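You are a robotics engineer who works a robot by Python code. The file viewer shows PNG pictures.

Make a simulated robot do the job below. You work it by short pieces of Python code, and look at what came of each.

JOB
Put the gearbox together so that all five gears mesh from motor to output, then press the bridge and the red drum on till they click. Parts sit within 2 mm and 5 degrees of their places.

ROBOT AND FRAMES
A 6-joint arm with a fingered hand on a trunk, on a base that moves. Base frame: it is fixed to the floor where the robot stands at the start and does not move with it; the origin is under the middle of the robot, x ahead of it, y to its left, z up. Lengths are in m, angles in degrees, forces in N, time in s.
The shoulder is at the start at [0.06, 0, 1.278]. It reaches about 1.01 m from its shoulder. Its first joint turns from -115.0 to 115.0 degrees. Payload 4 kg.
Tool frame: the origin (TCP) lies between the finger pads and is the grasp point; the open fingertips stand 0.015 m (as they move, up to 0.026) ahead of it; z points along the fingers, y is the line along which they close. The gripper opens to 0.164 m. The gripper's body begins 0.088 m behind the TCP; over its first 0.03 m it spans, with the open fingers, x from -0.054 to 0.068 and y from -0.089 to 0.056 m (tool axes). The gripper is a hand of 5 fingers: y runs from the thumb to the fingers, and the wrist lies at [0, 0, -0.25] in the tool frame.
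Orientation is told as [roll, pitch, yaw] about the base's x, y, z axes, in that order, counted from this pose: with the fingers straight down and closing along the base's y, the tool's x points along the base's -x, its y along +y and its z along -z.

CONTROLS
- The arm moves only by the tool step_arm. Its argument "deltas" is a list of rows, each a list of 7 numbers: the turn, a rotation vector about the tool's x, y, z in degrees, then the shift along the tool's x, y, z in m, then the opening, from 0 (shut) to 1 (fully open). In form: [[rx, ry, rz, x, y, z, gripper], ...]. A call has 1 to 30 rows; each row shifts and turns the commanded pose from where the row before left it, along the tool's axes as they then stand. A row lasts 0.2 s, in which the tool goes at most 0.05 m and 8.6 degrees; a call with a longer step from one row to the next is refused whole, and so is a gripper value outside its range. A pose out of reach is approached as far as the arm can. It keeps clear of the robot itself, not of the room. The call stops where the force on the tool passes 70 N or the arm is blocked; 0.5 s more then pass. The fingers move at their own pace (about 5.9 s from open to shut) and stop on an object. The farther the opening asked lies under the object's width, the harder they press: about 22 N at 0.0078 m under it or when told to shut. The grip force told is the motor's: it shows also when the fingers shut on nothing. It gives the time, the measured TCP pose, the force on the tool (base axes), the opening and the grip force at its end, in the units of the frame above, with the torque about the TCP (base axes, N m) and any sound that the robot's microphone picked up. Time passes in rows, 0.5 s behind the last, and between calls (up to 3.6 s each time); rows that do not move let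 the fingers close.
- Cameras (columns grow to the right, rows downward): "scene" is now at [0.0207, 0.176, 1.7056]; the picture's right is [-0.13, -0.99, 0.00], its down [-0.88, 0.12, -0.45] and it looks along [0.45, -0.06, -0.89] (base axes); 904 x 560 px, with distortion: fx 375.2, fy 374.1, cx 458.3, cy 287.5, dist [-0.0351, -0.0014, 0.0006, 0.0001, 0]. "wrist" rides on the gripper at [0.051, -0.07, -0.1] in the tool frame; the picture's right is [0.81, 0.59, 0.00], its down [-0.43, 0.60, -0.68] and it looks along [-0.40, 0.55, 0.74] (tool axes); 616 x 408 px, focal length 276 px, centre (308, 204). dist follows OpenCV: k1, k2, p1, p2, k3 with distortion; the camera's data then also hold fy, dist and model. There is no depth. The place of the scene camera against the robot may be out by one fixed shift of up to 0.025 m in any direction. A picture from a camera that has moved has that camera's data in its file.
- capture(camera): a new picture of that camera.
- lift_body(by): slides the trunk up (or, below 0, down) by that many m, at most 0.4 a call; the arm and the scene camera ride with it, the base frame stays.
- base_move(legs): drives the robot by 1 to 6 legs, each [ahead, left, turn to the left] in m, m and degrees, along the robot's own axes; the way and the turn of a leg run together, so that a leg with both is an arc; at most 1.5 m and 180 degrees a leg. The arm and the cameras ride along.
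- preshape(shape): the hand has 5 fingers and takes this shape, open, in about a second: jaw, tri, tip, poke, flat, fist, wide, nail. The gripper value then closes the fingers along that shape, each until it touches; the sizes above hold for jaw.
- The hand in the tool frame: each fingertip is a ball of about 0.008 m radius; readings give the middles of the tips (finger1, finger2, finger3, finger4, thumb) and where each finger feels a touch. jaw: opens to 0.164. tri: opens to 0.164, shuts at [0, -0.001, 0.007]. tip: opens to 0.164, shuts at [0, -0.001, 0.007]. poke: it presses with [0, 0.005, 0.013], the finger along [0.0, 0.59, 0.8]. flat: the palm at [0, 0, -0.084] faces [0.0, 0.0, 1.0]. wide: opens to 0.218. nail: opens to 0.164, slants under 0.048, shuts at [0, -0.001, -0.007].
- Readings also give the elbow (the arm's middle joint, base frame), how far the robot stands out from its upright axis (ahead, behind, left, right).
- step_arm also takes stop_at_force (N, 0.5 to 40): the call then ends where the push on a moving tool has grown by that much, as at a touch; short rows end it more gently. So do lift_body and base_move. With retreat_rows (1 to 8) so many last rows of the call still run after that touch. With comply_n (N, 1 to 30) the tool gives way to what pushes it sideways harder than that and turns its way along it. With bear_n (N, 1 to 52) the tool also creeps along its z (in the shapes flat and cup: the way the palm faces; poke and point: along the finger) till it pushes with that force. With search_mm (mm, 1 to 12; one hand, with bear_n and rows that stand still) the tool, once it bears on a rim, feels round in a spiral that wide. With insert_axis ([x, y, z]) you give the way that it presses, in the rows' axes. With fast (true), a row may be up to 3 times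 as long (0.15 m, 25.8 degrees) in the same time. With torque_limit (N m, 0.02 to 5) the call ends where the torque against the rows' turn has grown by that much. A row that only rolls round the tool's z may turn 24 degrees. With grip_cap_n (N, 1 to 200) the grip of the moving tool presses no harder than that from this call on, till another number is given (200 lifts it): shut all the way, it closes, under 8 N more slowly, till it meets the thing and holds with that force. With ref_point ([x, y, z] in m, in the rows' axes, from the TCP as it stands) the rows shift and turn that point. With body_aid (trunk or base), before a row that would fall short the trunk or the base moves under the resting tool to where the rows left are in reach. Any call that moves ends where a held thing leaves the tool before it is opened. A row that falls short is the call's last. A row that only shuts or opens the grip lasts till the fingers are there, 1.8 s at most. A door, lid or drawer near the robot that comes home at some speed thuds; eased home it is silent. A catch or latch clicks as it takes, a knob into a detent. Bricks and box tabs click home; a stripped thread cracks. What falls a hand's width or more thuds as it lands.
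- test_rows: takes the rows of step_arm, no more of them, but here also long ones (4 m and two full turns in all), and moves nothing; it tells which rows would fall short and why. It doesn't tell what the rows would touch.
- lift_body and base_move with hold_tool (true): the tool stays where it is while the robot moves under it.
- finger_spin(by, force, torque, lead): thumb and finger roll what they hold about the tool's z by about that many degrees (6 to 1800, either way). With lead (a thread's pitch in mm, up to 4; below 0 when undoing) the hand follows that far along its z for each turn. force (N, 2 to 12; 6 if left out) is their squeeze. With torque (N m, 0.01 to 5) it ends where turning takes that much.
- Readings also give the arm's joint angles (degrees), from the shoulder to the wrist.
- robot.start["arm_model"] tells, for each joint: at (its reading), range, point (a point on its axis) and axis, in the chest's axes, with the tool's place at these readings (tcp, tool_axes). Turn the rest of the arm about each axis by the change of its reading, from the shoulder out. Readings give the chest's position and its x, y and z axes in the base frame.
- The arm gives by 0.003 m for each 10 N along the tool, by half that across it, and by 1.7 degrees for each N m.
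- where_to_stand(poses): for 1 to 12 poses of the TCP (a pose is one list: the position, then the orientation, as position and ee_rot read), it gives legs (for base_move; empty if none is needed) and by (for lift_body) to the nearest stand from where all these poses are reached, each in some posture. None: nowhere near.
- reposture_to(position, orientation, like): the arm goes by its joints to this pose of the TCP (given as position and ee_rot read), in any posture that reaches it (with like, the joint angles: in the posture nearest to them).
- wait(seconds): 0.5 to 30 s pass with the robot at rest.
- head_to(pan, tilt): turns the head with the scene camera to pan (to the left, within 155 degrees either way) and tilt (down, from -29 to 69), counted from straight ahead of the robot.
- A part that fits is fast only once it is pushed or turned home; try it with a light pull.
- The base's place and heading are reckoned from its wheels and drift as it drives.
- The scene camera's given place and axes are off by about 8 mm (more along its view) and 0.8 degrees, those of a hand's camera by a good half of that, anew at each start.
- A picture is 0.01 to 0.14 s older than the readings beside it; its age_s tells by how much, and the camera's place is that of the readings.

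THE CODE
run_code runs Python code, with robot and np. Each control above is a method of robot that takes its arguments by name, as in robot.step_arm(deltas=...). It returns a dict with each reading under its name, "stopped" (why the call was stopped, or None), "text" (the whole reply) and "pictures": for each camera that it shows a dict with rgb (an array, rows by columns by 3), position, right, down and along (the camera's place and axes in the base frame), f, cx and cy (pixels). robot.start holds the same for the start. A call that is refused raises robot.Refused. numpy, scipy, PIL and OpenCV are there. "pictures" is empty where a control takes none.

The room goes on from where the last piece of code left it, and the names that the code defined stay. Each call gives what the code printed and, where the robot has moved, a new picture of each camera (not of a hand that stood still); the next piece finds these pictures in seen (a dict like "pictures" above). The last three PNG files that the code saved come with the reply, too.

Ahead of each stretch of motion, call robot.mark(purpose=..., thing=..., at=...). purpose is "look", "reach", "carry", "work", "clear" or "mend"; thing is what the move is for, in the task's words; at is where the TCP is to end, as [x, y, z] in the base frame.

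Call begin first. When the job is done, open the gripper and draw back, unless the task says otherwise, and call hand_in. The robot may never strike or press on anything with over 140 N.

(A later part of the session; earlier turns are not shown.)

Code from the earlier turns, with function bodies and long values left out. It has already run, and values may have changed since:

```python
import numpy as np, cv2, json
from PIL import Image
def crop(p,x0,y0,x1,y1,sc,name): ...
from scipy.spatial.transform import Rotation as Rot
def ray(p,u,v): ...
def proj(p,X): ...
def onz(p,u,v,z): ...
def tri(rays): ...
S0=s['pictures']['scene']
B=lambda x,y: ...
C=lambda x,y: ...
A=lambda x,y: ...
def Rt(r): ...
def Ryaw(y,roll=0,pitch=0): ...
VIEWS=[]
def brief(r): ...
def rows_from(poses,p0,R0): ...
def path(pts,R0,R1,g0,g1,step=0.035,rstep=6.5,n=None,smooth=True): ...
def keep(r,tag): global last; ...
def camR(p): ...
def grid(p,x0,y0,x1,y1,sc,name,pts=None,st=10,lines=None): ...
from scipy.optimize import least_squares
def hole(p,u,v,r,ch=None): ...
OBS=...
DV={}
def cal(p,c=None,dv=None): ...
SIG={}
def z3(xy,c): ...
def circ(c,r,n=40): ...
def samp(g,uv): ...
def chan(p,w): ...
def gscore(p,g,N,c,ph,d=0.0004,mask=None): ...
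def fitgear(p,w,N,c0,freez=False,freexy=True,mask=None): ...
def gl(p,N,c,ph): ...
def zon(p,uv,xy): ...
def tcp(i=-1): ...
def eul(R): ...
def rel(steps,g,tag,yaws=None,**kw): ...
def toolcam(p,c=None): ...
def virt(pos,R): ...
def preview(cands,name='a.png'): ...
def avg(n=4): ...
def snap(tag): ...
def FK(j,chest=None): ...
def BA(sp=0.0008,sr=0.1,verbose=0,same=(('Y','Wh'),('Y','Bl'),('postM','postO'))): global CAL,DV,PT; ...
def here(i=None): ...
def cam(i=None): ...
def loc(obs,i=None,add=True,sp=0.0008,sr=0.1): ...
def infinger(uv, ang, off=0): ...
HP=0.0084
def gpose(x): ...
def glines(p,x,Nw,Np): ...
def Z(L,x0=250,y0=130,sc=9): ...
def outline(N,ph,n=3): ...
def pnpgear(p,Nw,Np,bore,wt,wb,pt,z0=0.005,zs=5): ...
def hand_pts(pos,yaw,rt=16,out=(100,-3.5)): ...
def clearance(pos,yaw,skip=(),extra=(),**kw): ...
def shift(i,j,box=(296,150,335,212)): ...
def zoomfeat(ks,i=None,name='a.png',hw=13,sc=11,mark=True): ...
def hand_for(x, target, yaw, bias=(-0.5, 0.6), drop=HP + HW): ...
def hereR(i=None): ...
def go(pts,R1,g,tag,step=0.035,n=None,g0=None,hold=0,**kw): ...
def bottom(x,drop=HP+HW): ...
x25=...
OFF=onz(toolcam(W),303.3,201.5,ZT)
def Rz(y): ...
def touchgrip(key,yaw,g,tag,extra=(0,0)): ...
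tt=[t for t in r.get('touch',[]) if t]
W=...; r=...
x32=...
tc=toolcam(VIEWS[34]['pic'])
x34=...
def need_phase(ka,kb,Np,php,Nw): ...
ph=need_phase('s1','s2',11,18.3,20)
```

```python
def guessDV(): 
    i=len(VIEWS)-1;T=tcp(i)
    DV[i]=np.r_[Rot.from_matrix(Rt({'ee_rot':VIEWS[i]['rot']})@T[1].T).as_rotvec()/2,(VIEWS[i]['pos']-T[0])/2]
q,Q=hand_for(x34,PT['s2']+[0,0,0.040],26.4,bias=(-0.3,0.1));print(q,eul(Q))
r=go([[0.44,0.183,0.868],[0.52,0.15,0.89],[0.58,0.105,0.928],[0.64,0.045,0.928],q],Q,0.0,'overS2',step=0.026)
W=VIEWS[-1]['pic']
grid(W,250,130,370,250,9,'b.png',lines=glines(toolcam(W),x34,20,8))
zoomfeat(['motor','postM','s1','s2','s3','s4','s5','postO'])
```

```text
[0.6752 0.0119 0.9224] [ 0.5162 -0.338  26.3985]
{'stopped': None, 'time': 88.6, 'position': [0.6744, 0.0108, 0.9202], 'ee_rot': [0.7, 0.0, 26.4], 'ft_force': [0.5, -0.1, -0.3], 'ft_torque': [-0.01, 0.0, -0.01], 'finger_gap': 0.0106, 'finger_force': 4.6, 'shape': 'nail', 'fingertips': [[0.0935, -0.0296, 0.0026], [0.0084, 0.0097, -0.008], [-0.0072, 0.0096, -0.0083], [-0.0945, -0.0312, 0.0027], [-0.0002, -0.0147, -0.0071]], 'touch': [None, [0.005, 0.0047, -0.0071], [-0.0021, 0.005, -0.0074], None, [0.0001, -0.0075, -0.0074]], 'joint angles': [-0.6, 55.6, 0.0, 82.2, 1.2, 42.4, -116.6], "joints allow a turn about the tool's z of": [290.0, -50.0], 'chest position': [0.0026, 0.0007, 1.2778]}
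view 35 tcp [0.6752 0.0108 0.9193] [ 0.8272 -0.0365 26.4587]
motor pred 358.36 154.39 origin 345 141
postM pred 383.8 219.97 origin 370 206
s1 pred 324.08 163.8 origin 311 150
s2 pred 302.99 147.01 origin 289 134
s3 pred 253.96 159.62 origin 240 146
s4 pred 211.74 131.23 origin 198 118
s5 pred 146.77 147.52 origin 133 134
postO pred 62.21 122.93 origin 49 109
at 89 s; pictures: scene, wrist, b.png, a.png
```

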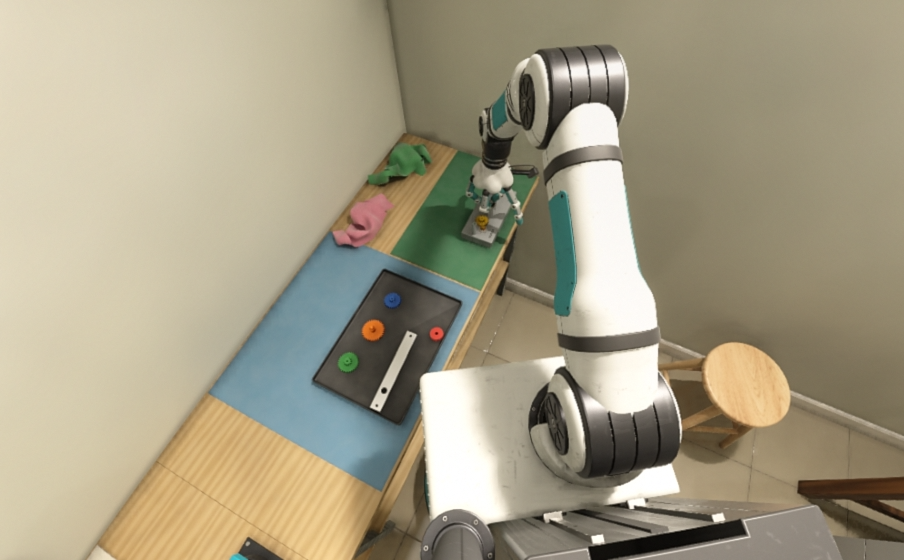

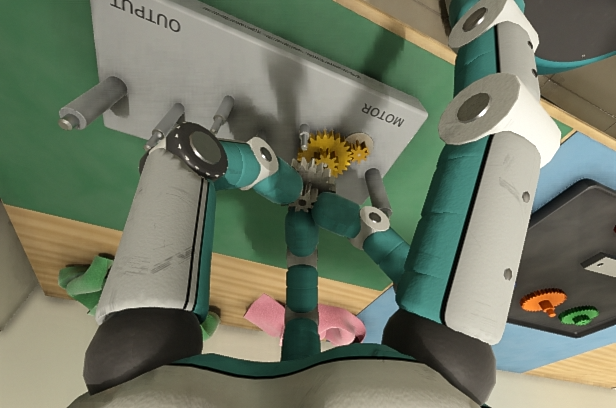

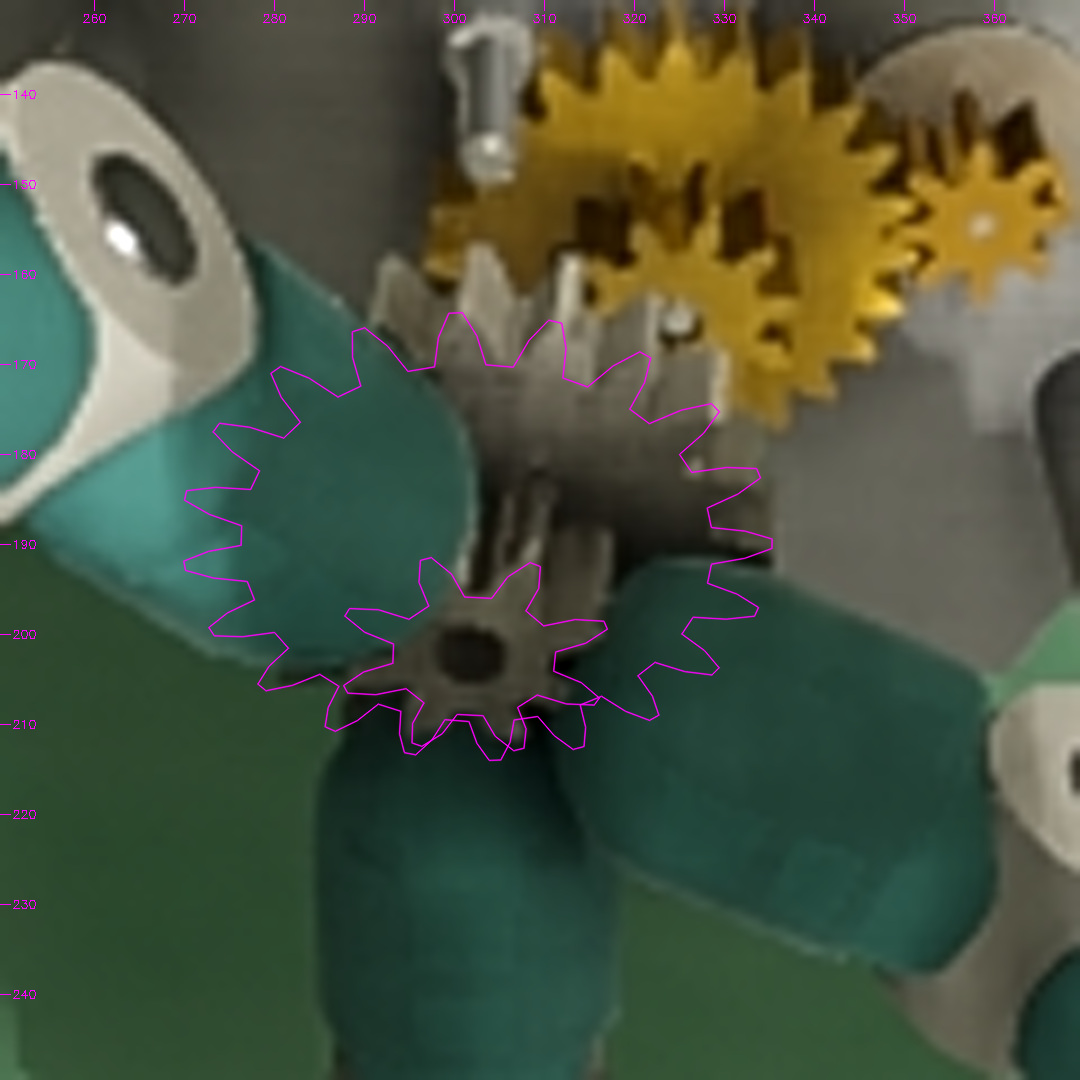

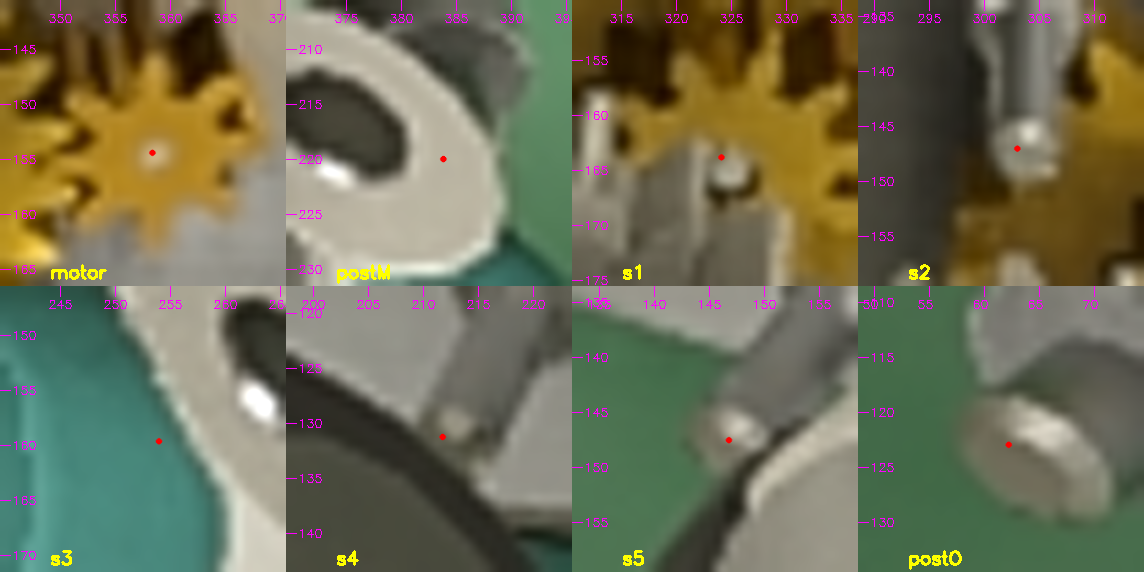

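```python
h=loc({'motor':(358.6,154.5),'s1':(324.8,165.0),'s2':(303.8,147.5),'s5':(146.5,147.6),'postO':(63.8,124.8)},sp=0.002)
BA(sp=0.001,verbose=1)
def bright(p,gam=0.55):
    q=dict(p);q['rgb']=(255*(p['rgb']/255.)**gam).astype(np.uint8);return q
Wb=avg(16)
grid(bright(Wb),270,148,345,220,14,'a.png')
grid(Wb,200,0,440,140,5,'b.png',st=20)
```

```text
loc [0.6748 0.0106 0.9197] {'motor': [0.19, 0.47], 's1': [-0.26, -0.58], 's2': [-0.35, 0.19], 's5': [1.03, 0.86], 'postO': [-0.56, -0.73]}
35 [-0.07  0.   -0.06] [-0.35 -0.07  0.37] {'s1': [-0.1, -0.5], 'motor': [0.1, 0.4], 'postO': [-0.1, -0.2], 's5': [0.1, 0.2], 's2': [-0.2, 0.2]}
cost 53.2 rot [ 0.0728 -0.1374 -0.4538] t [ 2.9044  0.2871 -8.3466] f -0.0011
at 89 s; pictures: a.png, b.png
```

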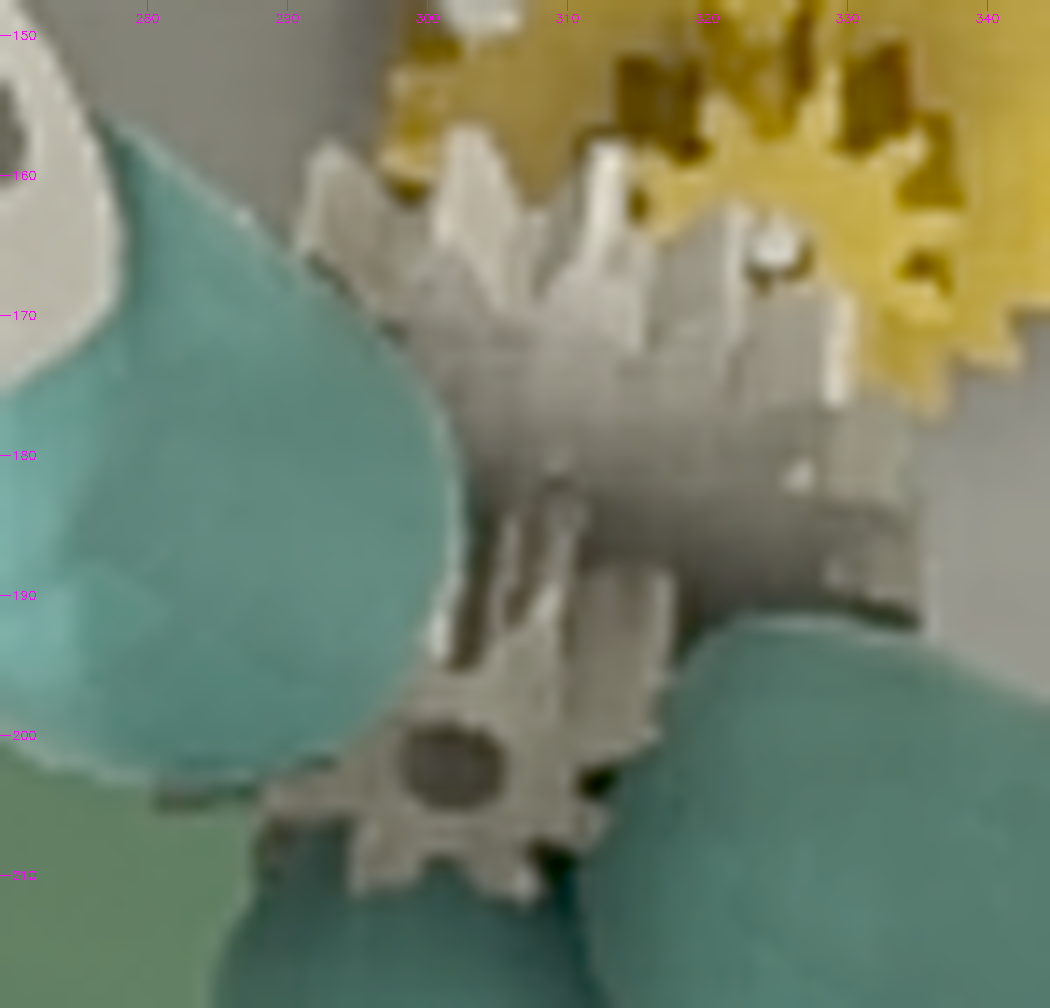

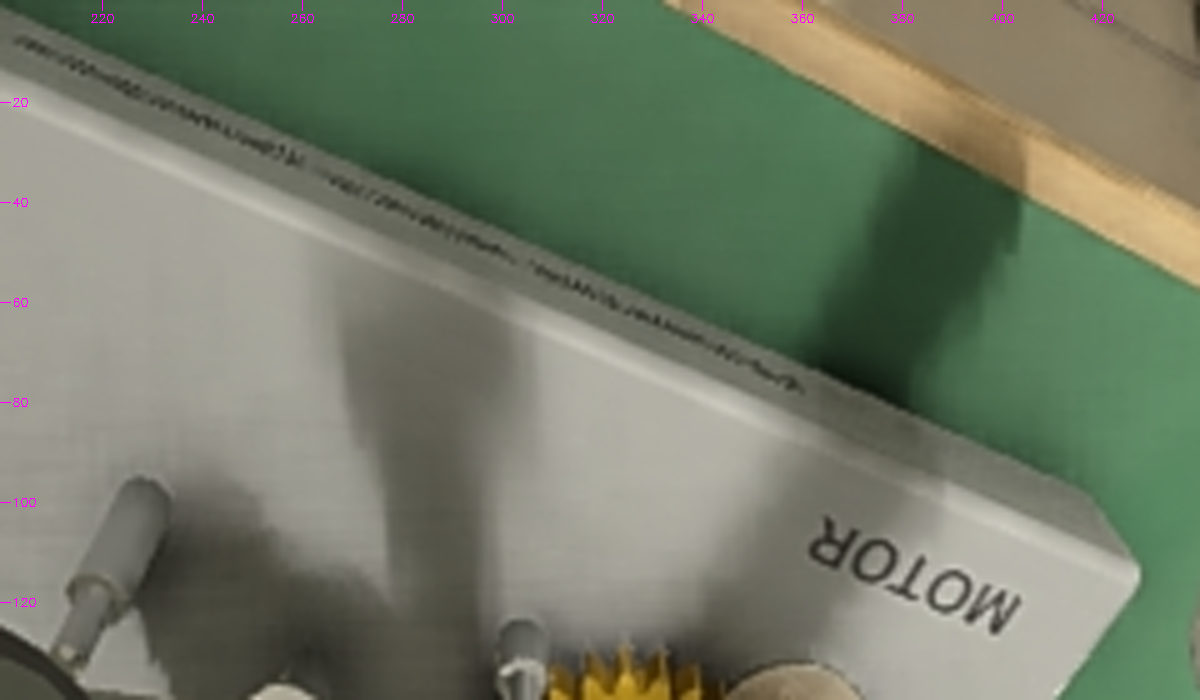

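```python
Z2=lambda L:Z(L,270,148,14)
tc=toolcam(Wb)
x35=pnpgear(tc,20,8,Z2([(452,767)])[0],Z2([(308,258),(445,245),(595,262),(728,322),(828,410),(890,515),(155,800)]),Z2([(328,142),(468,125),(610,143),(742,203),(842,295)]),Z2([(548,618),(656,728),(255,802)]),z0=0.0077,zs=0.5)
grid(bright(tc),270,148,345,220,14,'a.png',lines=glines(tc,x35,20,8))
print(fitgear(cam(35),(1,0,-1),24,PT['s1']-[0,0,0.008]))
e=(PT['postO']-PT['postM']);e[2]=0;e/=np.linalg.norm(e);print(np.degrees(np.arctan2(e[1],e[0])),np.linalg.norm(PT['postO']-PT['postM']),PT['cOF'])
ims=[]
for i in(0,1,35):
    a,b=np.meshgrid(np.linspace(-0.2,0,1000),np.linspace(0.004,-0.03,170))
    X=PT['cOF']+a[...,None]*e+b[...,None]*np.array([0,0,1.]);uv=proj(cam(i),X.reshape(-1,3)).reshape(170,1000,2).astype(np.float32)
    ims.append(cv2.remap(VIEWS[i]['pic']['rgb'] if i!=35 else Wb['rgb'],uv[...,0],uv[...,1],cv2.INTER_CUBIC))
Image.fromarray(np.vstack(ims)).save('b.png')
```

```text
pose [-0.41 -0.99  6.82  2.54  3.94  3.27 27.68] rms 0.5
(array([0.6635, 0.0309, 0.8599]), np.float64(6.52087567781116), np.float64(7.0895572108910425))
-31.310009812938667 0.18190835386346163 [ 0.7636 -0.0896  0.85  ]
at 89 s; pictures: a.png, b.png
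```

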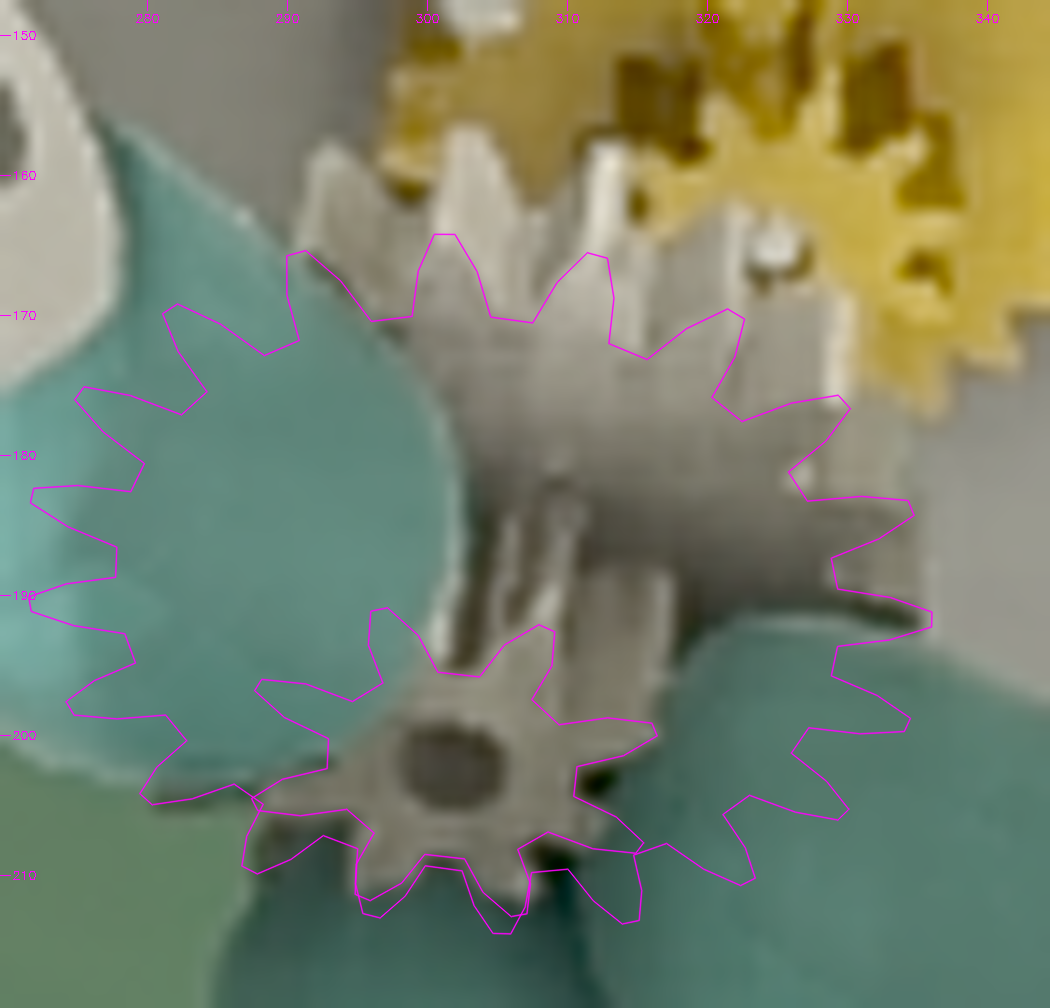

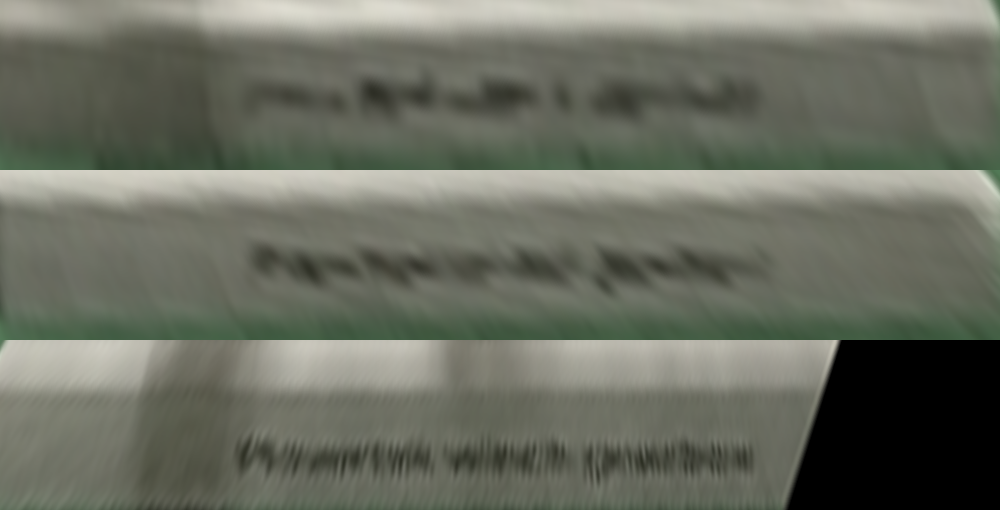

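```python
ph=need_phase('s1','s2',11,18.5,20);yw=(ph-x35[5])%18+18;print(yw)
q,Q=hand_for(x35,PT['s2']+[0,0,0.004],yw,bias=(0,0.3));print(q,eul(Q))
r=go([q+[0,0,0.018],q],Q,0.0,'atS2',n=7)
W=VIEWS[-1]['pic']=avg(12);guessDV()
grid(bright(W),270,148,345,220,14,'b.png',lines=glines(toolcam(W),x35,20,8))
zoomfeat(['motor','postM','s1','s3','s4','s5','postO'])
```

```text
26.41605401578005
[0.6752 0.0112 0.8874] [-2.5403 -3.6379 26.4967]
{'stopped': None, 'time': 90.5, 'position': [0.6761, 0.0118, 0.8881], 'ee_rot': [-2.5, -3.6, 26.4], 'ft_force': [-0.4, 0.2, 0.1], 'ft_torque': [0.0, 0.02, 0.0], 'finger_gap': 0.0101, 'finger_force': 5.6, 'shape': 'nail', 'fingertips': [[0.0935, -0.0296, 0.0026], [0.0084, 0.01, -0.0068], [-0.0072, 0.0096, -0.0083], [-0.0945, -0.0312, 0.0027], [-0.0002, -0.0147, -0.0071]], 'touch': [None, [0.0055, 0.0051, -0.0071], [-0.0019, 0.0051, -0.0063], None, [0.0004, -0.008, -0.0074]], 'joint angles': [-1.3, 57.1, 0.0, 85.4, -1.2, 33.1, -114.1], "joints allow a turn about the tool's z of": [280.0, -60.0], 'chest position': [0.0025, 0.0009, 1.2778]}
view 36 tcp [0.6761 0.0127 0.8868] [-2.6461 -3.536  26.5092]
motor pred 372.26 185.45 origin 359 172
postM pred 398.17 266.57 origin 385 253
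s1 pred 331.83 194.82 origin 318 181
s3 pred 248.97 189.1 origin 235 176
s4 pred 197.51 158.12 origin 184 145
s5 pred 122.06 173.69 origin 109 160
postO pred 28.2 145.03 origin 15 132
at 90 s; pictures: scene, wrist, b.png, a.png
```

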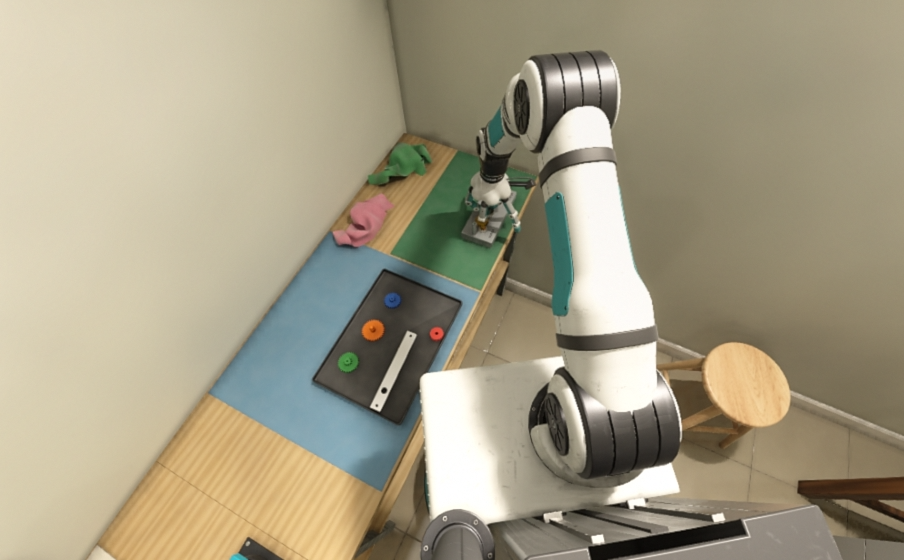

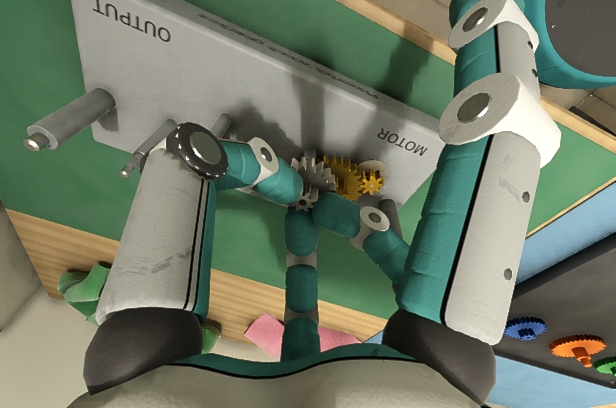

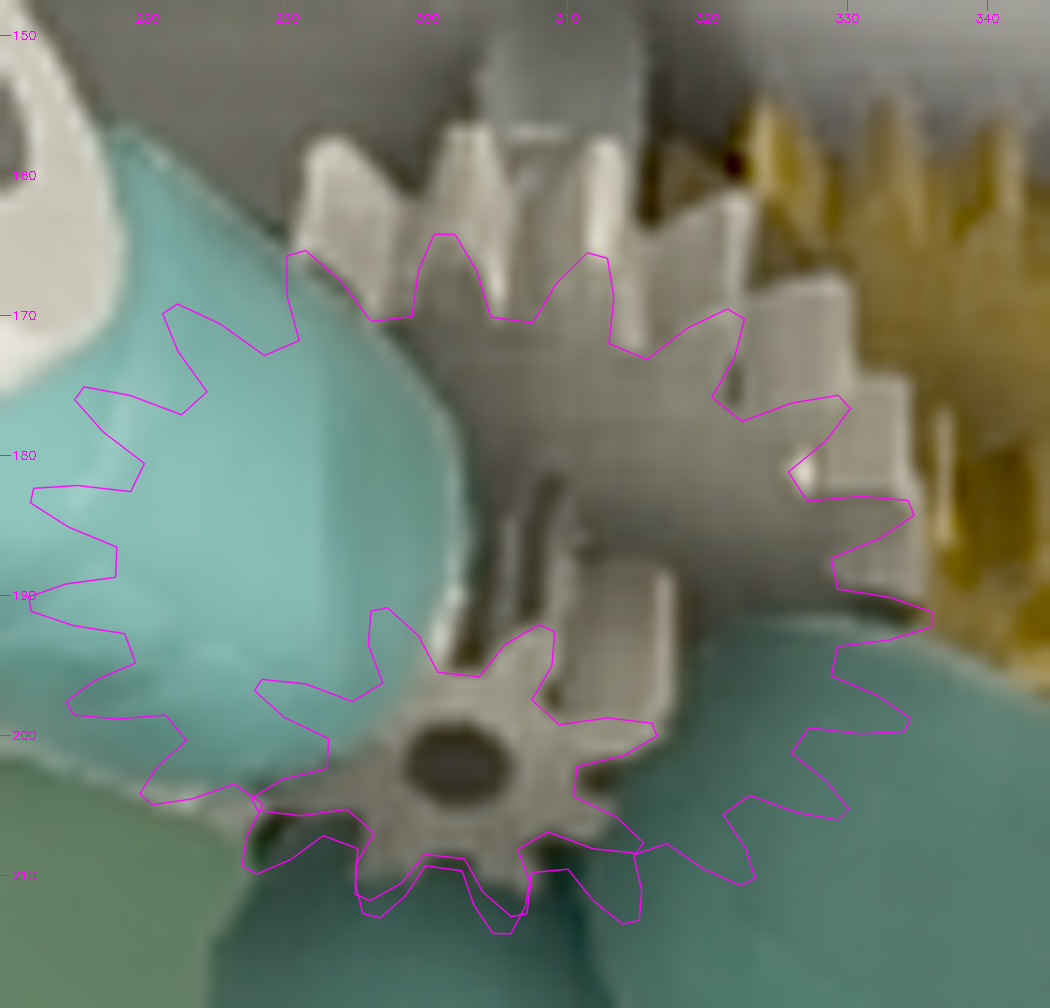

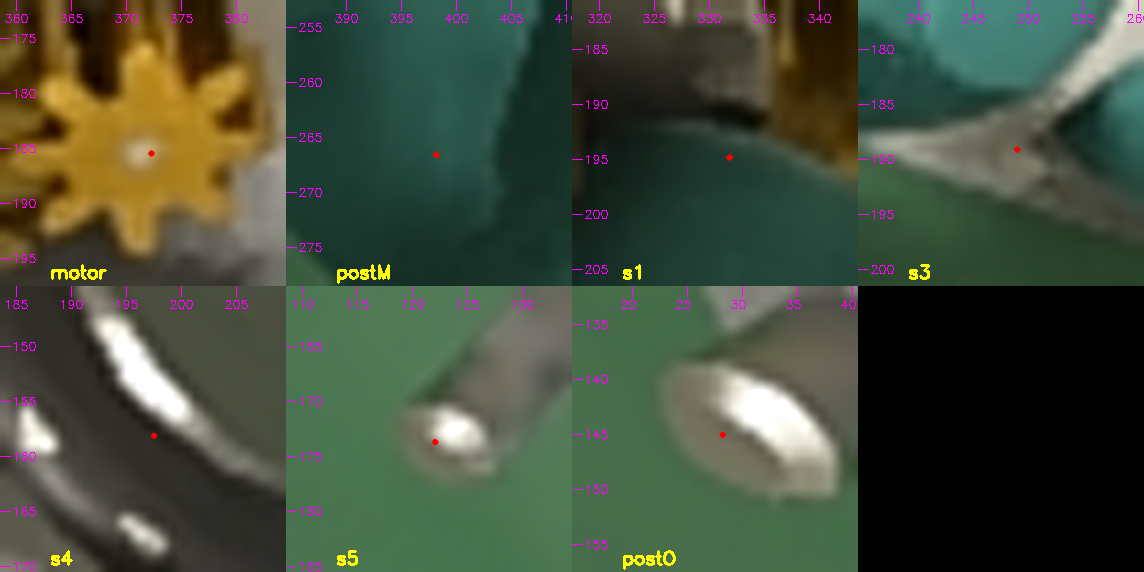

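```python
def ortho(p,c,hw,hh,res=0.0002,ang=-31.3):
    a,b=np.meshgrid(np.arange(-hw,hw+res/2,res),np.arange(hh,-hh-res/2,-res));R=Rz(ang)
    X=c+a[...,None]*R[:,0]+b[...,None]*R[:,1];uv=proj(p,X.reshape(-1,3)).reshape(*a.shape,2).astype(np.float32)
    g=np.log(p['rgb'].astype(np.float32).mean(2)+10)
    o=cv2.remap(g,uv[...,0],uv[...,1],cv2.INTER_CUBIC,borderMode=cv2.BORDER_REPLICATE)
    return cv2.GaussianBlur(o,(0,0),1.5)-cv2.GaussianBlur(o,(0,0),6)
REF={}
def newpatch(k,i,uv,z,hw=0.006,hh=0.005):
    PT[k]=onz(cam(i),*uv,z);OBS[k]={i:uv};SIG[k]=0.15;REF[k]=(ortho(cam(i),PT[k],hw,hh),hw,hh)
def match(k,i,m=0.004):
    T,hw,hh=REF[k];p=cam(i);uv=proj(p,PT[k])[0]
    if not(10<uv[0]<606 and 8<uv[1]<400): return None
    o=cv2.matchTemplate(ortho(p,PT[k],hw+m,hh+m),T,cv2.TM_CCOEFF_NORMED);n=o.shape[0]
    o=cv2.resize(o,None,fx=5,fy=5,interpolation=cv2.INTER_CUBIC);_,v,_,l=cv2.minMaxLoc(o)
    d=((np.array(l)+.5)/5-.5-(n-1)/2)*0.0002
    return tuple(proj(p,PT[k]+Rz(-31.3)@[d[0],-d[1],0])[0]) if v>0.8 else None
def auto(i=None):
    i=len(VIEWS)-1 if i is None else i
    o={k:match(k,i) for k in REF};return {k:v for k,v in o.items() if v}
newpatch('tM1',14,(120,24),0.8505);newpatch('tM2',14,(68,24),0.8505)
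newpatch('tO1',36,(155,30),0.8505);newpatch('tO2',36,(118,15),0.8505,hh=0.004)
for i in sorted(DV):
    if i>=9:
        o=auto(i)
        for k,v in o.items(): OBS[k].setdefault(i,v)
        print(i,list(o),end=';')
h=loc({'motor':(371.5,185.3),'s5':(122.7,174.2),'postO':(29.5,145.3),**{k:OBS[k][36] for k in REF if 36 in OBS[k]}},sp=0.002)
BA(sp=0.001,verbose=2)
tc=toolcam(W)
x36=pnpgear(tc,20,8,Z2([(457,765)])[0],Z2([(300,255),(443,242),(597,258),(732,315),(840,402),(905,505),(150,797)]),Z2([(330,137),(468,122),(607,137),(740,192),(838,273),(900,375)]),Z2([(546,625),(658,730),(255,800)]),z0=0.0077,zs=0.5)
print(PT['s2']-bottom(x36),eul(hereR()),proj(cam(),PT['s2']-[0,0,0.02]))
```

```text
9 ['tM1', 'tM2', 'tO2'];10 ['tM1', 'tM2', 'tO2'];12 ['tM1', 'tM2'];14 ['tM1', 'tM2'];15 ['tM1', 'tM2'];16 ['tM1', 'tM2'];17 ['tM1', 'tM2'];20 ['tM1', 'tM2'];21 ['tM1'];25 ['tM1', 'tM2'];26 ['tM1', 'tM2'];27 ['tM1', 'tM2'];28 ['tM1', 'tM2'];29 ['tM1', 'tM2'];30 [];31 [];35 ['tM1', 'tM2', 'tO1', 'tO2'];36 ['tM1', 'tM2', 'tO1', 'tO2'];loc [0.676  0.0116 0.8873] {'motor': [0.38, 0.4], 's5': [-0.55, -0.41], 'postO': [-1.12, -0.24], 'tM1': [0.06, -0.04], 'tM2': [-0.13, -0.19], 'tO1': [0.07, 0.13], 'tO2': [0.07, 0.05]}
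35 [-0.07 -0.01 -0.08] [-0.33  0.12  0.21] {'s1': [-0.0, -0.7], 'motor': [0.1, 0.2], 'postO': [-0.2, -0.1], 's5': [0.1, 0.4], 's2': [-0.0, 0.1], 'tM1': [-0.0, 0.0], 'tM2': [0.0, 0.0], 'tO1': [-0.0, -0.0], 'tO2': [0.0, 0.0]}
36 [0.06 0.   0.01] [-0.21 -0.82  1.25] {'motor': [0.0, 0.0], 'postO': [0.1, -0.1], 's5': [0.1, -0.3], 'tM1': [0.0, 0.0], 'tM2': [0.0, -0.0], 'tO1': [0.0, 0.0], 'tO2': [-0.1, 0.0]}
cost 63.6 rot [ 0.0704 -0.1084 -0.4398] t [ 2.8474  0.28   -8.3131] f -0.0012
pose [-0.87 -1.3   7.29  0.27  4.18  3.25 27.67] rms 0.41
[-0.0007  0.0004 -0.0051] [-2.5894 -3.5617 26.5201] [[309.4305 156.6311]]
at 90 s; pictures: none, as the robot has not moved
```

```python
r=rel([[-0.0005,0.0002,-0.0008],[-0.0002,0,-0.001]]+[[0,0,-0.0007]]*10,0.0,'ins2',stop_at_force=2.5)
W=VIEWS[-1]['pic']=avg(8);guessDV();loc(auto(),sp=0.002);print(PT['s2']-bottom(x36))
grid(bright(W),270,148,345,220,14,'b.png',lines=glines(toolcam(W),x36,20,8))
```

```text
{'stopped': None, 'time': 93.2, 'position': [0.6749, 0.0116, 0.8797], 'ee_rot': [-2.5, -3.6, 26.4], 'ft_force': [-0.5, -0.4, -0.1], 'ft_torque': [0.02, -0.02, -0.04], 'finger_gap': 0.01, 'finger_force': 4.7, 'shape': 'nail', 'fingertips': [[0.0935, -0.0296, 0.0026], [0.0084, 0.01, -0.0068], [-0.0067, 0.0091, -0.0067], [-0.0945, -0.0312, 0.0027], [-0.0002, -0.0133, -0.0079]], 'touch': [None, [0.0054, 0.0048, -0.0071], [-0.0019, 0.004, -0.0079], None, [0.0005, -0.0085, -0.0058]], 'joint angles': [-1.3, 58.2, 0.0, 85.0, -1.3, 32.4, -114.1], "joints allow a turn about the tool's z of": [280.0, -60.0], 'chest position': [0.0025, 0.0008, 1.2778]}
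view 37 tcp [0.6761 0.012  0.879 ] [-2.4849 -3.5041 26.5411]
loc [0.6753 0.0116 0.8794] {'tM1': [0.0, -0.07], 'tM2': [-0.01, 0.02], 'tO1': [0.15, 0.07], 'tO2': [-0.14, -0.03]}
[-0.      0.0007  0.0036]
at 93 s; pictures: scene, wrist, b.png
```

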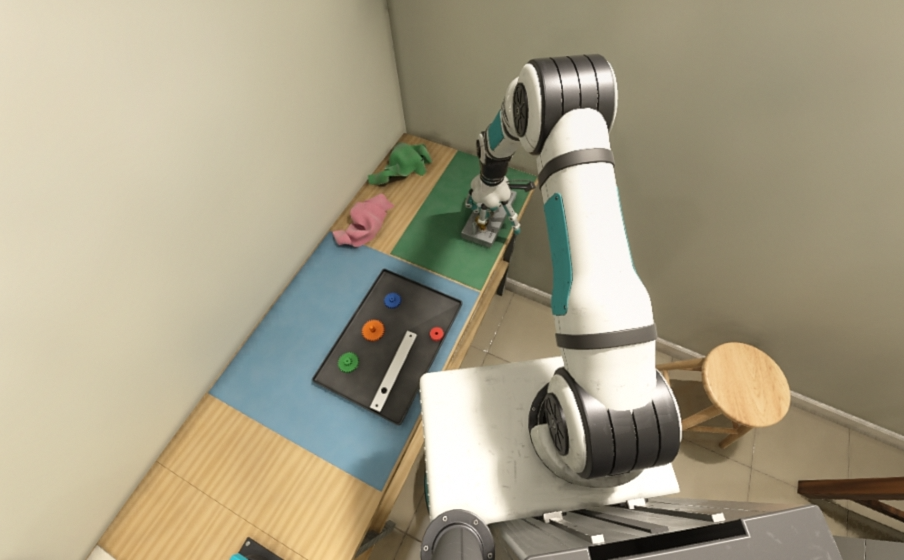

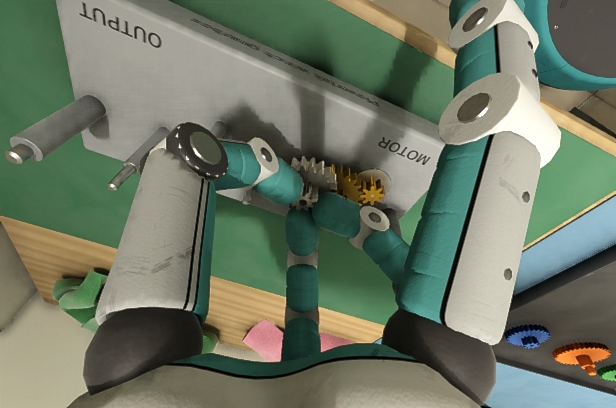

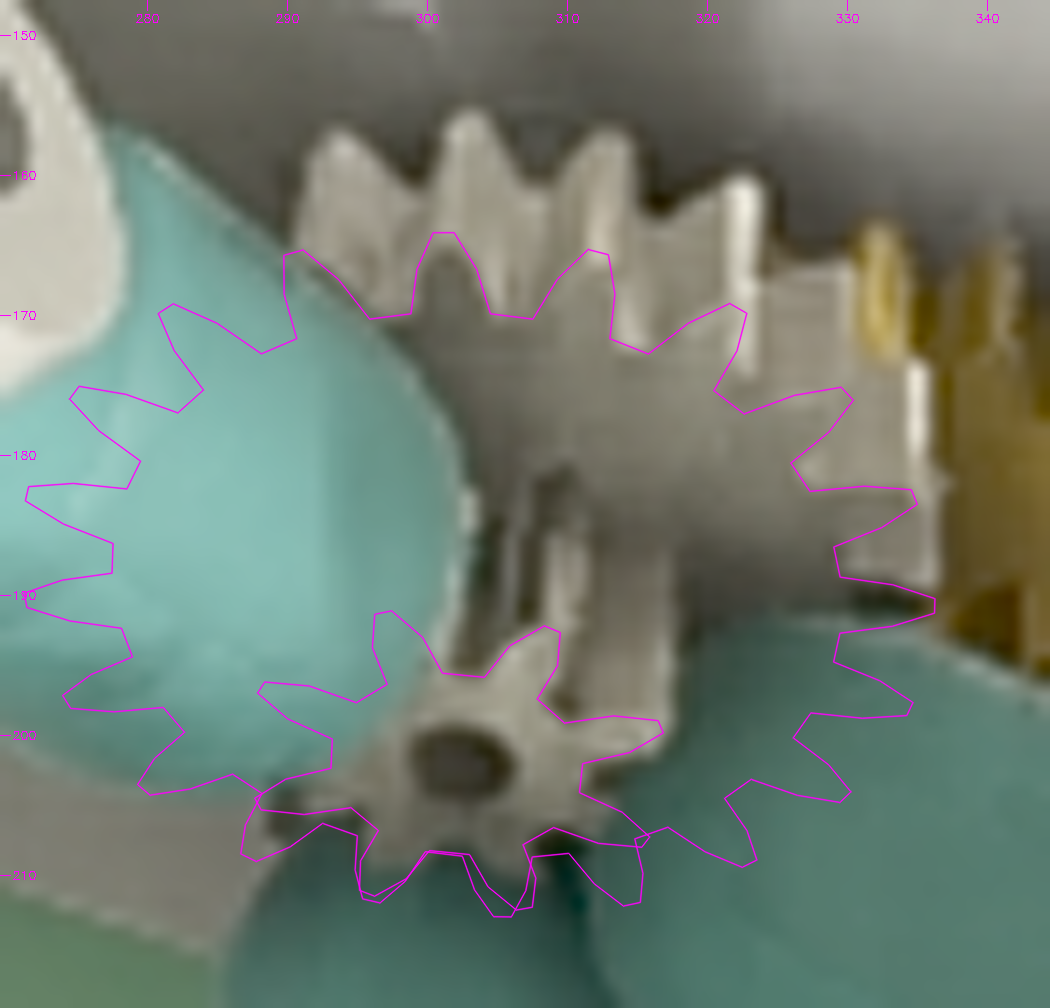

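```python
r=rel([[0,0.0002,-0.0008]]*2+[[0,0,-0.0008]]*14,0.0,'ins2b',stop_at_force=3)
W=VIEWS[-1]['pic']=avg(8);guessDV();loc(auto(),sp=0.002);print(PT['s2']-bottom(x36))
grid(bright(W),270,148,390,230,9,'b.png',lines=glines(toolcam(W),x36,20,8))
```

```text
{'stopped': "stopped in row 13: the force on the tool changed by as much as was asked; the commanded pose now lies on the row's line, as far along as the tool got", 'time': 96.4, 'position': [0.6743, 0.0119, 0.8709], 'ee_rot': [-2.5, -3.6, 26.4], 'ft_force': [-0.3, -0.2, 1.2], 'ft_torque': [0.02, 0.01, -0.02], 'finger_gap': 0.0102, 'finger_force': 4.8, 'shape': 'nail', 'fingertips': [[0.0935, -0.0296, 0.0026], [0.0079, 0.0098, -0.0092], [-0.0071, 0.0082, -0.008], [-0.0945, -0.0312, 0.0027], [-0.0005, -0.0147, -0.0071]], 'touch': [None, [0.0048, 0.0048, -0.0062], [-0.0025, 0.0031, -0.0071], None, [-0.0003, -0.0093, -0.0071]], 'joint angles': [-1.3, 59.3, 0.0, 84.4, -1.2, 31.9, -114.1], "joints allow a turn about the tool's z of": [280.0, -60.0], 'chest position': [0.0023, 0.0008, 1.2778], 'stopped in row 13': "the force on the tool changed by as much as was asked; the commanded pose now lies on the row's line, as far along as the tool got"}
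view 38 tcp [0.6754 0.0104 0.8709] [-2.4728 -3.6195 26.6278]
loc [0.6755 0.0115 0.8708] {'tM1': [0.01, 0.01], 'tM2': [-0.02, -0.03], 'tO1': [0.1, 0.02], 'tO2': [-0.09, 0.0]}
[-0.0002  0.0007  0.0122]
at 96 s; pictures: scene, wrist, b.png
```

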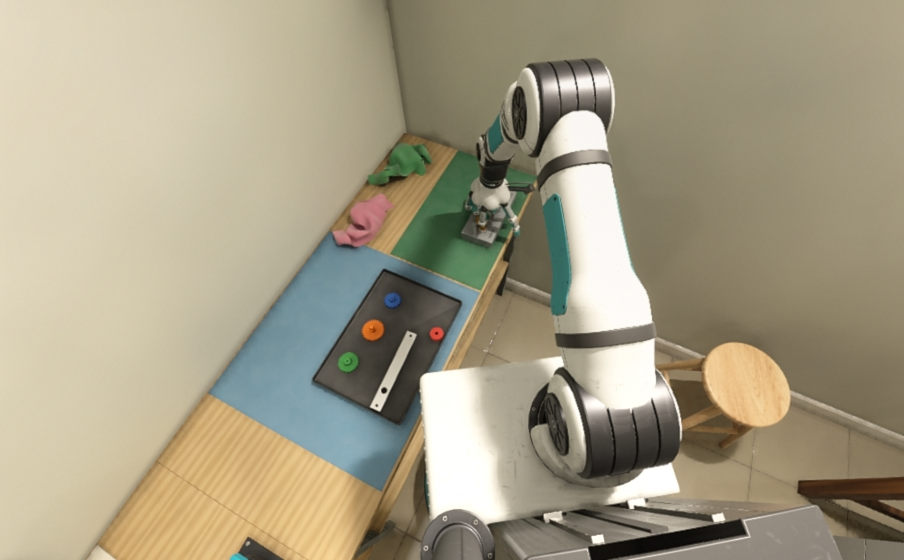

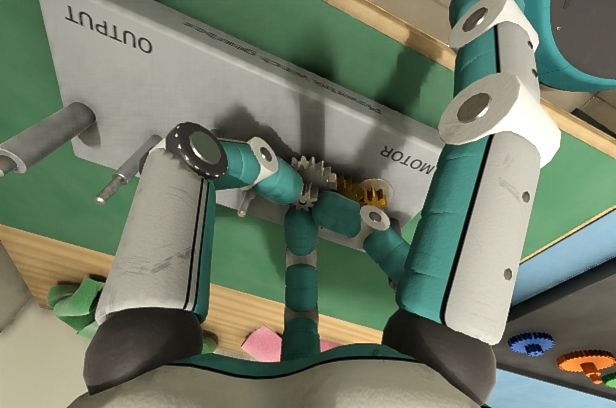

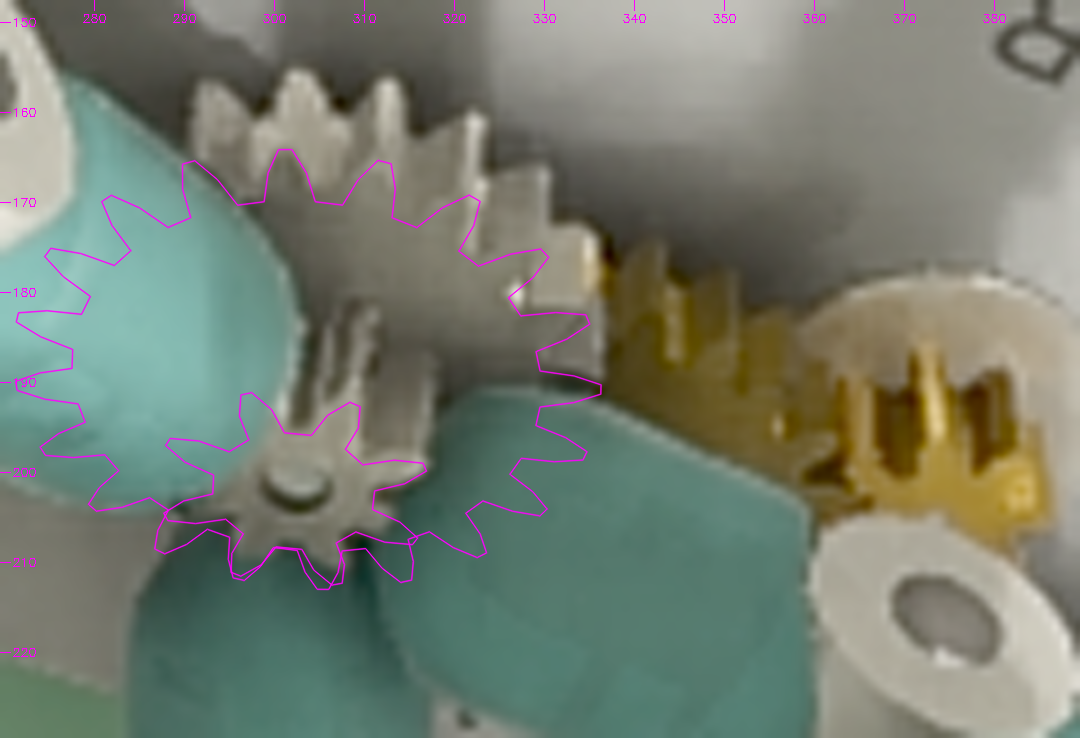

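```python
robot.mark(purpose='clear',thing='white gear',at=[0.675,0.011,0.928])
r=rel([[0,0,0]]*2+[[0,0,0.001],[0,0,0.003],[0,0,0.008],[0,0,0.014],[0,0,0.018],[0,0,0.012]],0.135,'relW')
W=VIEWS[-1]['pic']=avg(8);guessDV();loc(auto(),sp=0.002)
grid(W,260,100,390,200,9,'a.png',pts=proj(cam(),np.array([PT[k] for k in('motor','s1','s2')])))
zt=PT['Wh'][2];print({k:PT[k] for k in('Wh','Bl','Rd','b1')})
# correct the scene camera with known points
sp_={'Wh':A(815,322),'Bl':A(552,295),'Y':A(680,398),'Rd':A(820,498),'b1':A(663,513),'motor':B(427,672),'postM':B(345,626),'postO':B(590,158),'cMB':B(215,722),'cOF':B(765,320)}
def scam(d,p=S0):
    q=dict(p);M=Rot.from_rotvec(d[:3]).as_matrix()@camR(p);q.update(position=p['position']+d[3:],right=M[:,0],down=M[:,1],along=M[:,2]);return q
o=least_squares(lambda d:np.r_[np.ravel([proj(scam(d),PT[k])[0]-v for k,v in sp_.items()])/0.4,d[:3]/0.02,d[3:]/0.02],np.zeros(6));SD=o.x;SC=scam(SD);print(SD,o.fun.round(1))
TR=np.array([onz(SC,*A(*c),zt-0.008) for c in[(505,115),(970,308),(600,1045),(78,780)]]);print(TR)
PT['Gr']=onz(SC,*A(283,665),zt);PT['Orw']=onz(SC,*A(440,480),zt-HP);PT['b3']=onz(cam(30),581.3,264.2,PT['b1'][2]);PT['b2']=onz(cam(30),553,254.8,PT['b1'][2])
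LOC={k:PT[k].copy() for k in('Gr','Orw','b3','b2')};print(LOC,onz(SC,*A(460,931),PT['b1'][2]),onz(cam(30),378.3,277.5,zt-HP))
def segd(p,a,b):
    t=np.clip((p-a)@(b-a)/((b-a)@(b-a)),0,1);return np.linalg.norm(p-a-t*(b-a))
def trayclear(c,yaw,discs,bridge=True):
    out={}
    for n,a in(('f1',198),('f4',-18)):
        for r_ in(0.098,0.108,0.119):
            p=c[:2]+r_*Rz(a+yaw)[:2,0]
            ds={k:np.linalg.norm(p-q[:2])-w for k,q,w in discs}
            if bridge: ds['bridge']=segd(p,PT['b1'][:2],LOC['b3'][:2])-0.014
            ds['rim']=min(segd(p,TR[i,:2],TR[(i+1)%4,:2]) for i in range(4))-0.004
            for k,v in ds.items(): out[(n,k)]=min(out.get((n,k),1),v-0.009)
    return [(k,round(float(v)*1e3)) for k,v in sorted(out.items(),key=lambda t:t[1])[:2]]
for y in range(-110,100,10): print(y,trayclear(LOC['Gr'],y,[('or',LOC['Orw'],.029),('bl',PT['Bl'],.023)]),'| blue',trayclear(PT['Bl'],y,[('or',LOC['Orw'],.029),('rd',PT['Rd'],.018)]))
```

```text
{'stopped': None, 'time': 99.2, 'position': [0.6761, 0.0113, 0.9274], 'ee_rot': [-2.5, -3.7, 26.5], 'ft_force': [0.5, 0.7, -0.6], 'ft_torque': [-0.03, -0.05, -0.01], 'finger_gap': 0.0224, 'finger_force': 0.0, 'shape': 'nail', 'fingertips': [[0.1117, -0.038, -0.0116], [0.0111, 0.0153, -0.0085], [-0.0111, 0.0156, -0.0079], [-0.1125, -0.0378, -0.0108], [-0.0002, -0.0199, -0.007]], 'joint angles': [-1.4, 52.6, 0.0, 87.1, -1.2, 35.8, -114.1], "joints allow a turn about the tool's z of": [280.0, -60.0], 'chest position': [0.0022, 0.0008, 1.2778]}
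view 39 tcp [0.6768 0.0119 0.927 ] [-2.5948 -3.6325 26.5042]
loc [0.6765 0.0125 0.9262] {'tM1': [-0.04, -0.02], 'tM2': [0.04, 0.01], 'tO1': [-0.0, 0.01]}
{'Wh': array([0.4312, 0.185 , 0.8411]), 'Bl': array([0.4591, 0.296 , 0.8411]), 'Rd': array([0.3507, 0.1907, 0.8395]), 'b1': array([0.3548, 0.255 , 0.8335])}
[ 0.0099 -0.005   0.0097  0.0015 -0.0071  0.0089] [-0.3 -0.3 -0.  -1.  -0.3  0.1 -0.2  0.8  0.8  0.5  0.7 -0.3 -0.2 -0.4  0.1  1.  -0.1  0.1 -0.6 -0.5  0.5 -0.3  0.5  0.1 -0.4  0.4]
[[0.5556 0.3146 0.8331]
 [0.4326 0.1177 0.8331]
 [0.1483 0.2933 0.8331]
 [0.2728 0.4932 0.8331]]
{'Gr': array([0.3073, 0.4103, 0.8411]), 'Orw': array([0.382 , 0.3476, 0.8327]), 'b3': array([0.1957, 0.3436, 0.8335]), 'b2': array([0.2278, 0.3255, 0.8335])} [0.1963 0.3441 0.8335] [0.3819 0.3471 0.8327]
-110 [(('f4', 'bridge'), -18), (('f1', 'rim'), 20)] | blue [(('f1', 'rim'), 4), (('f4', 'rd'), 10)]
-100 [(('f4', 'bridge'), -18), (('f1', 'rim'), 10)] | blue [(('f1', 'rim'), -5), (('f4', 'rd'), 26)]
-90 [(('f4', 'bridge'), -19), (('f1', 'rim'), -2)] | blue [(('f1', 'rim'), -11), (('f1', 'or'), 25)]
-80 [(('f4', 'bridge'), -21), (('f1', 'rim'), -1)] | blue [(('f1', 'rim'), -5), (('f1', 'or'), 9)]
-70 [(('f4', 'bridge'), -12), (('f1', 'rim'), 6)] | blue [(('f4', 'rim'), -8), (('f1', 'or'), -7)]
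-60 [(('f4', 'bridge'), 0), (('f1', 'rim'), 10)] | blue [(('f1', 'or'), -23), (('f4', 'rim'), -10)]
-50 [(('f4', 'or'), 9), (('f1', 'rim'), 12)] | blue [(('f1', 'or'), -32), (('f4', 'rim'), -6)]
-40 [(('f4', 'or'), -7), (('f1', 'rim'), 10)] | blue [(('f1', 'or'), -18), (('f4', 'rim'), 3)]
-30 [(('f4', 'or'), -24), (('f1', 'rim'), 6)] | blue [(('f1', 'or'), -2), (('f4', 'rim'), 9)]
-20 [(('f4', 'or'), -35), (('f1', 'rim'), -1)] | blue [(('f1', 'bridge'), 9), (('f4', 'rim'), 12)]
-10 [(('f4', 'or'), -18), (('f1', 'rim'), -11)] | blue [(('f1', 'bridge'), -8), (('f4', 'rim'), 13)]
0 [(('f1', 'rim'), -10), (('f4', 'or'), -1)] | blue [(('f1', 'bridge'), -22), (('f4', 'rim'), 10)]
10 [(('f1', 'bridge'), -10), (('f4', 'rim'), -10)] | blue [(('f1', 'bridge'), -10), (('f4', 'rim'), 5)]
20 [(('f1', 'bridge'), -20), (('f4', 'rim'), -10)] | blue [(('f4', 'rim'), -4), (('f1', 'rd'), 8)]
30 [(('f1', 'bridge'), -20), (('f4', 'rim'), 4)] | blue [(('f4', 'rim'), -12), (('f1', 'rd'), 6)]
40 [(('f1', 'bridge'), -18), (('f4', 'rim'), 15)] | blue [(('f4', 'rim'), -1), (('f1', 'rd'), 19)]
50 [(('f1', 'bridge'), -18), (('f4', 'rim'), 24)] | blue [(('f4', 'rim'), 8), (('f1', 'rim'), 35)]
60 [(('f1', 'bridge'), -22), (('f4', 'rim'), 30)] | blue [(('f4', 'rim'), 14), (('f1', 'rim'), 18)]
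70 [(('f1', 'bridge'), -16), (('f4', 'rim'), 33)] | blue [(('f1', 'rim'), -1), (('f4', 'rim'), 17)]
80 [(('f1', 'bridge'), -5), (('f1', 'or'), 32)] | blue [(('f1', 'rim'), -10), (('f4', 'rim'), 17)]
90 [(('f1', 'bridge'), 9), (('f1', 'or'), 16)] | blue [(('f1', 'rim'), -10), (('f4', 'rim'), 15)]
at 99 s; pictures: scene, wrist, a.png
```

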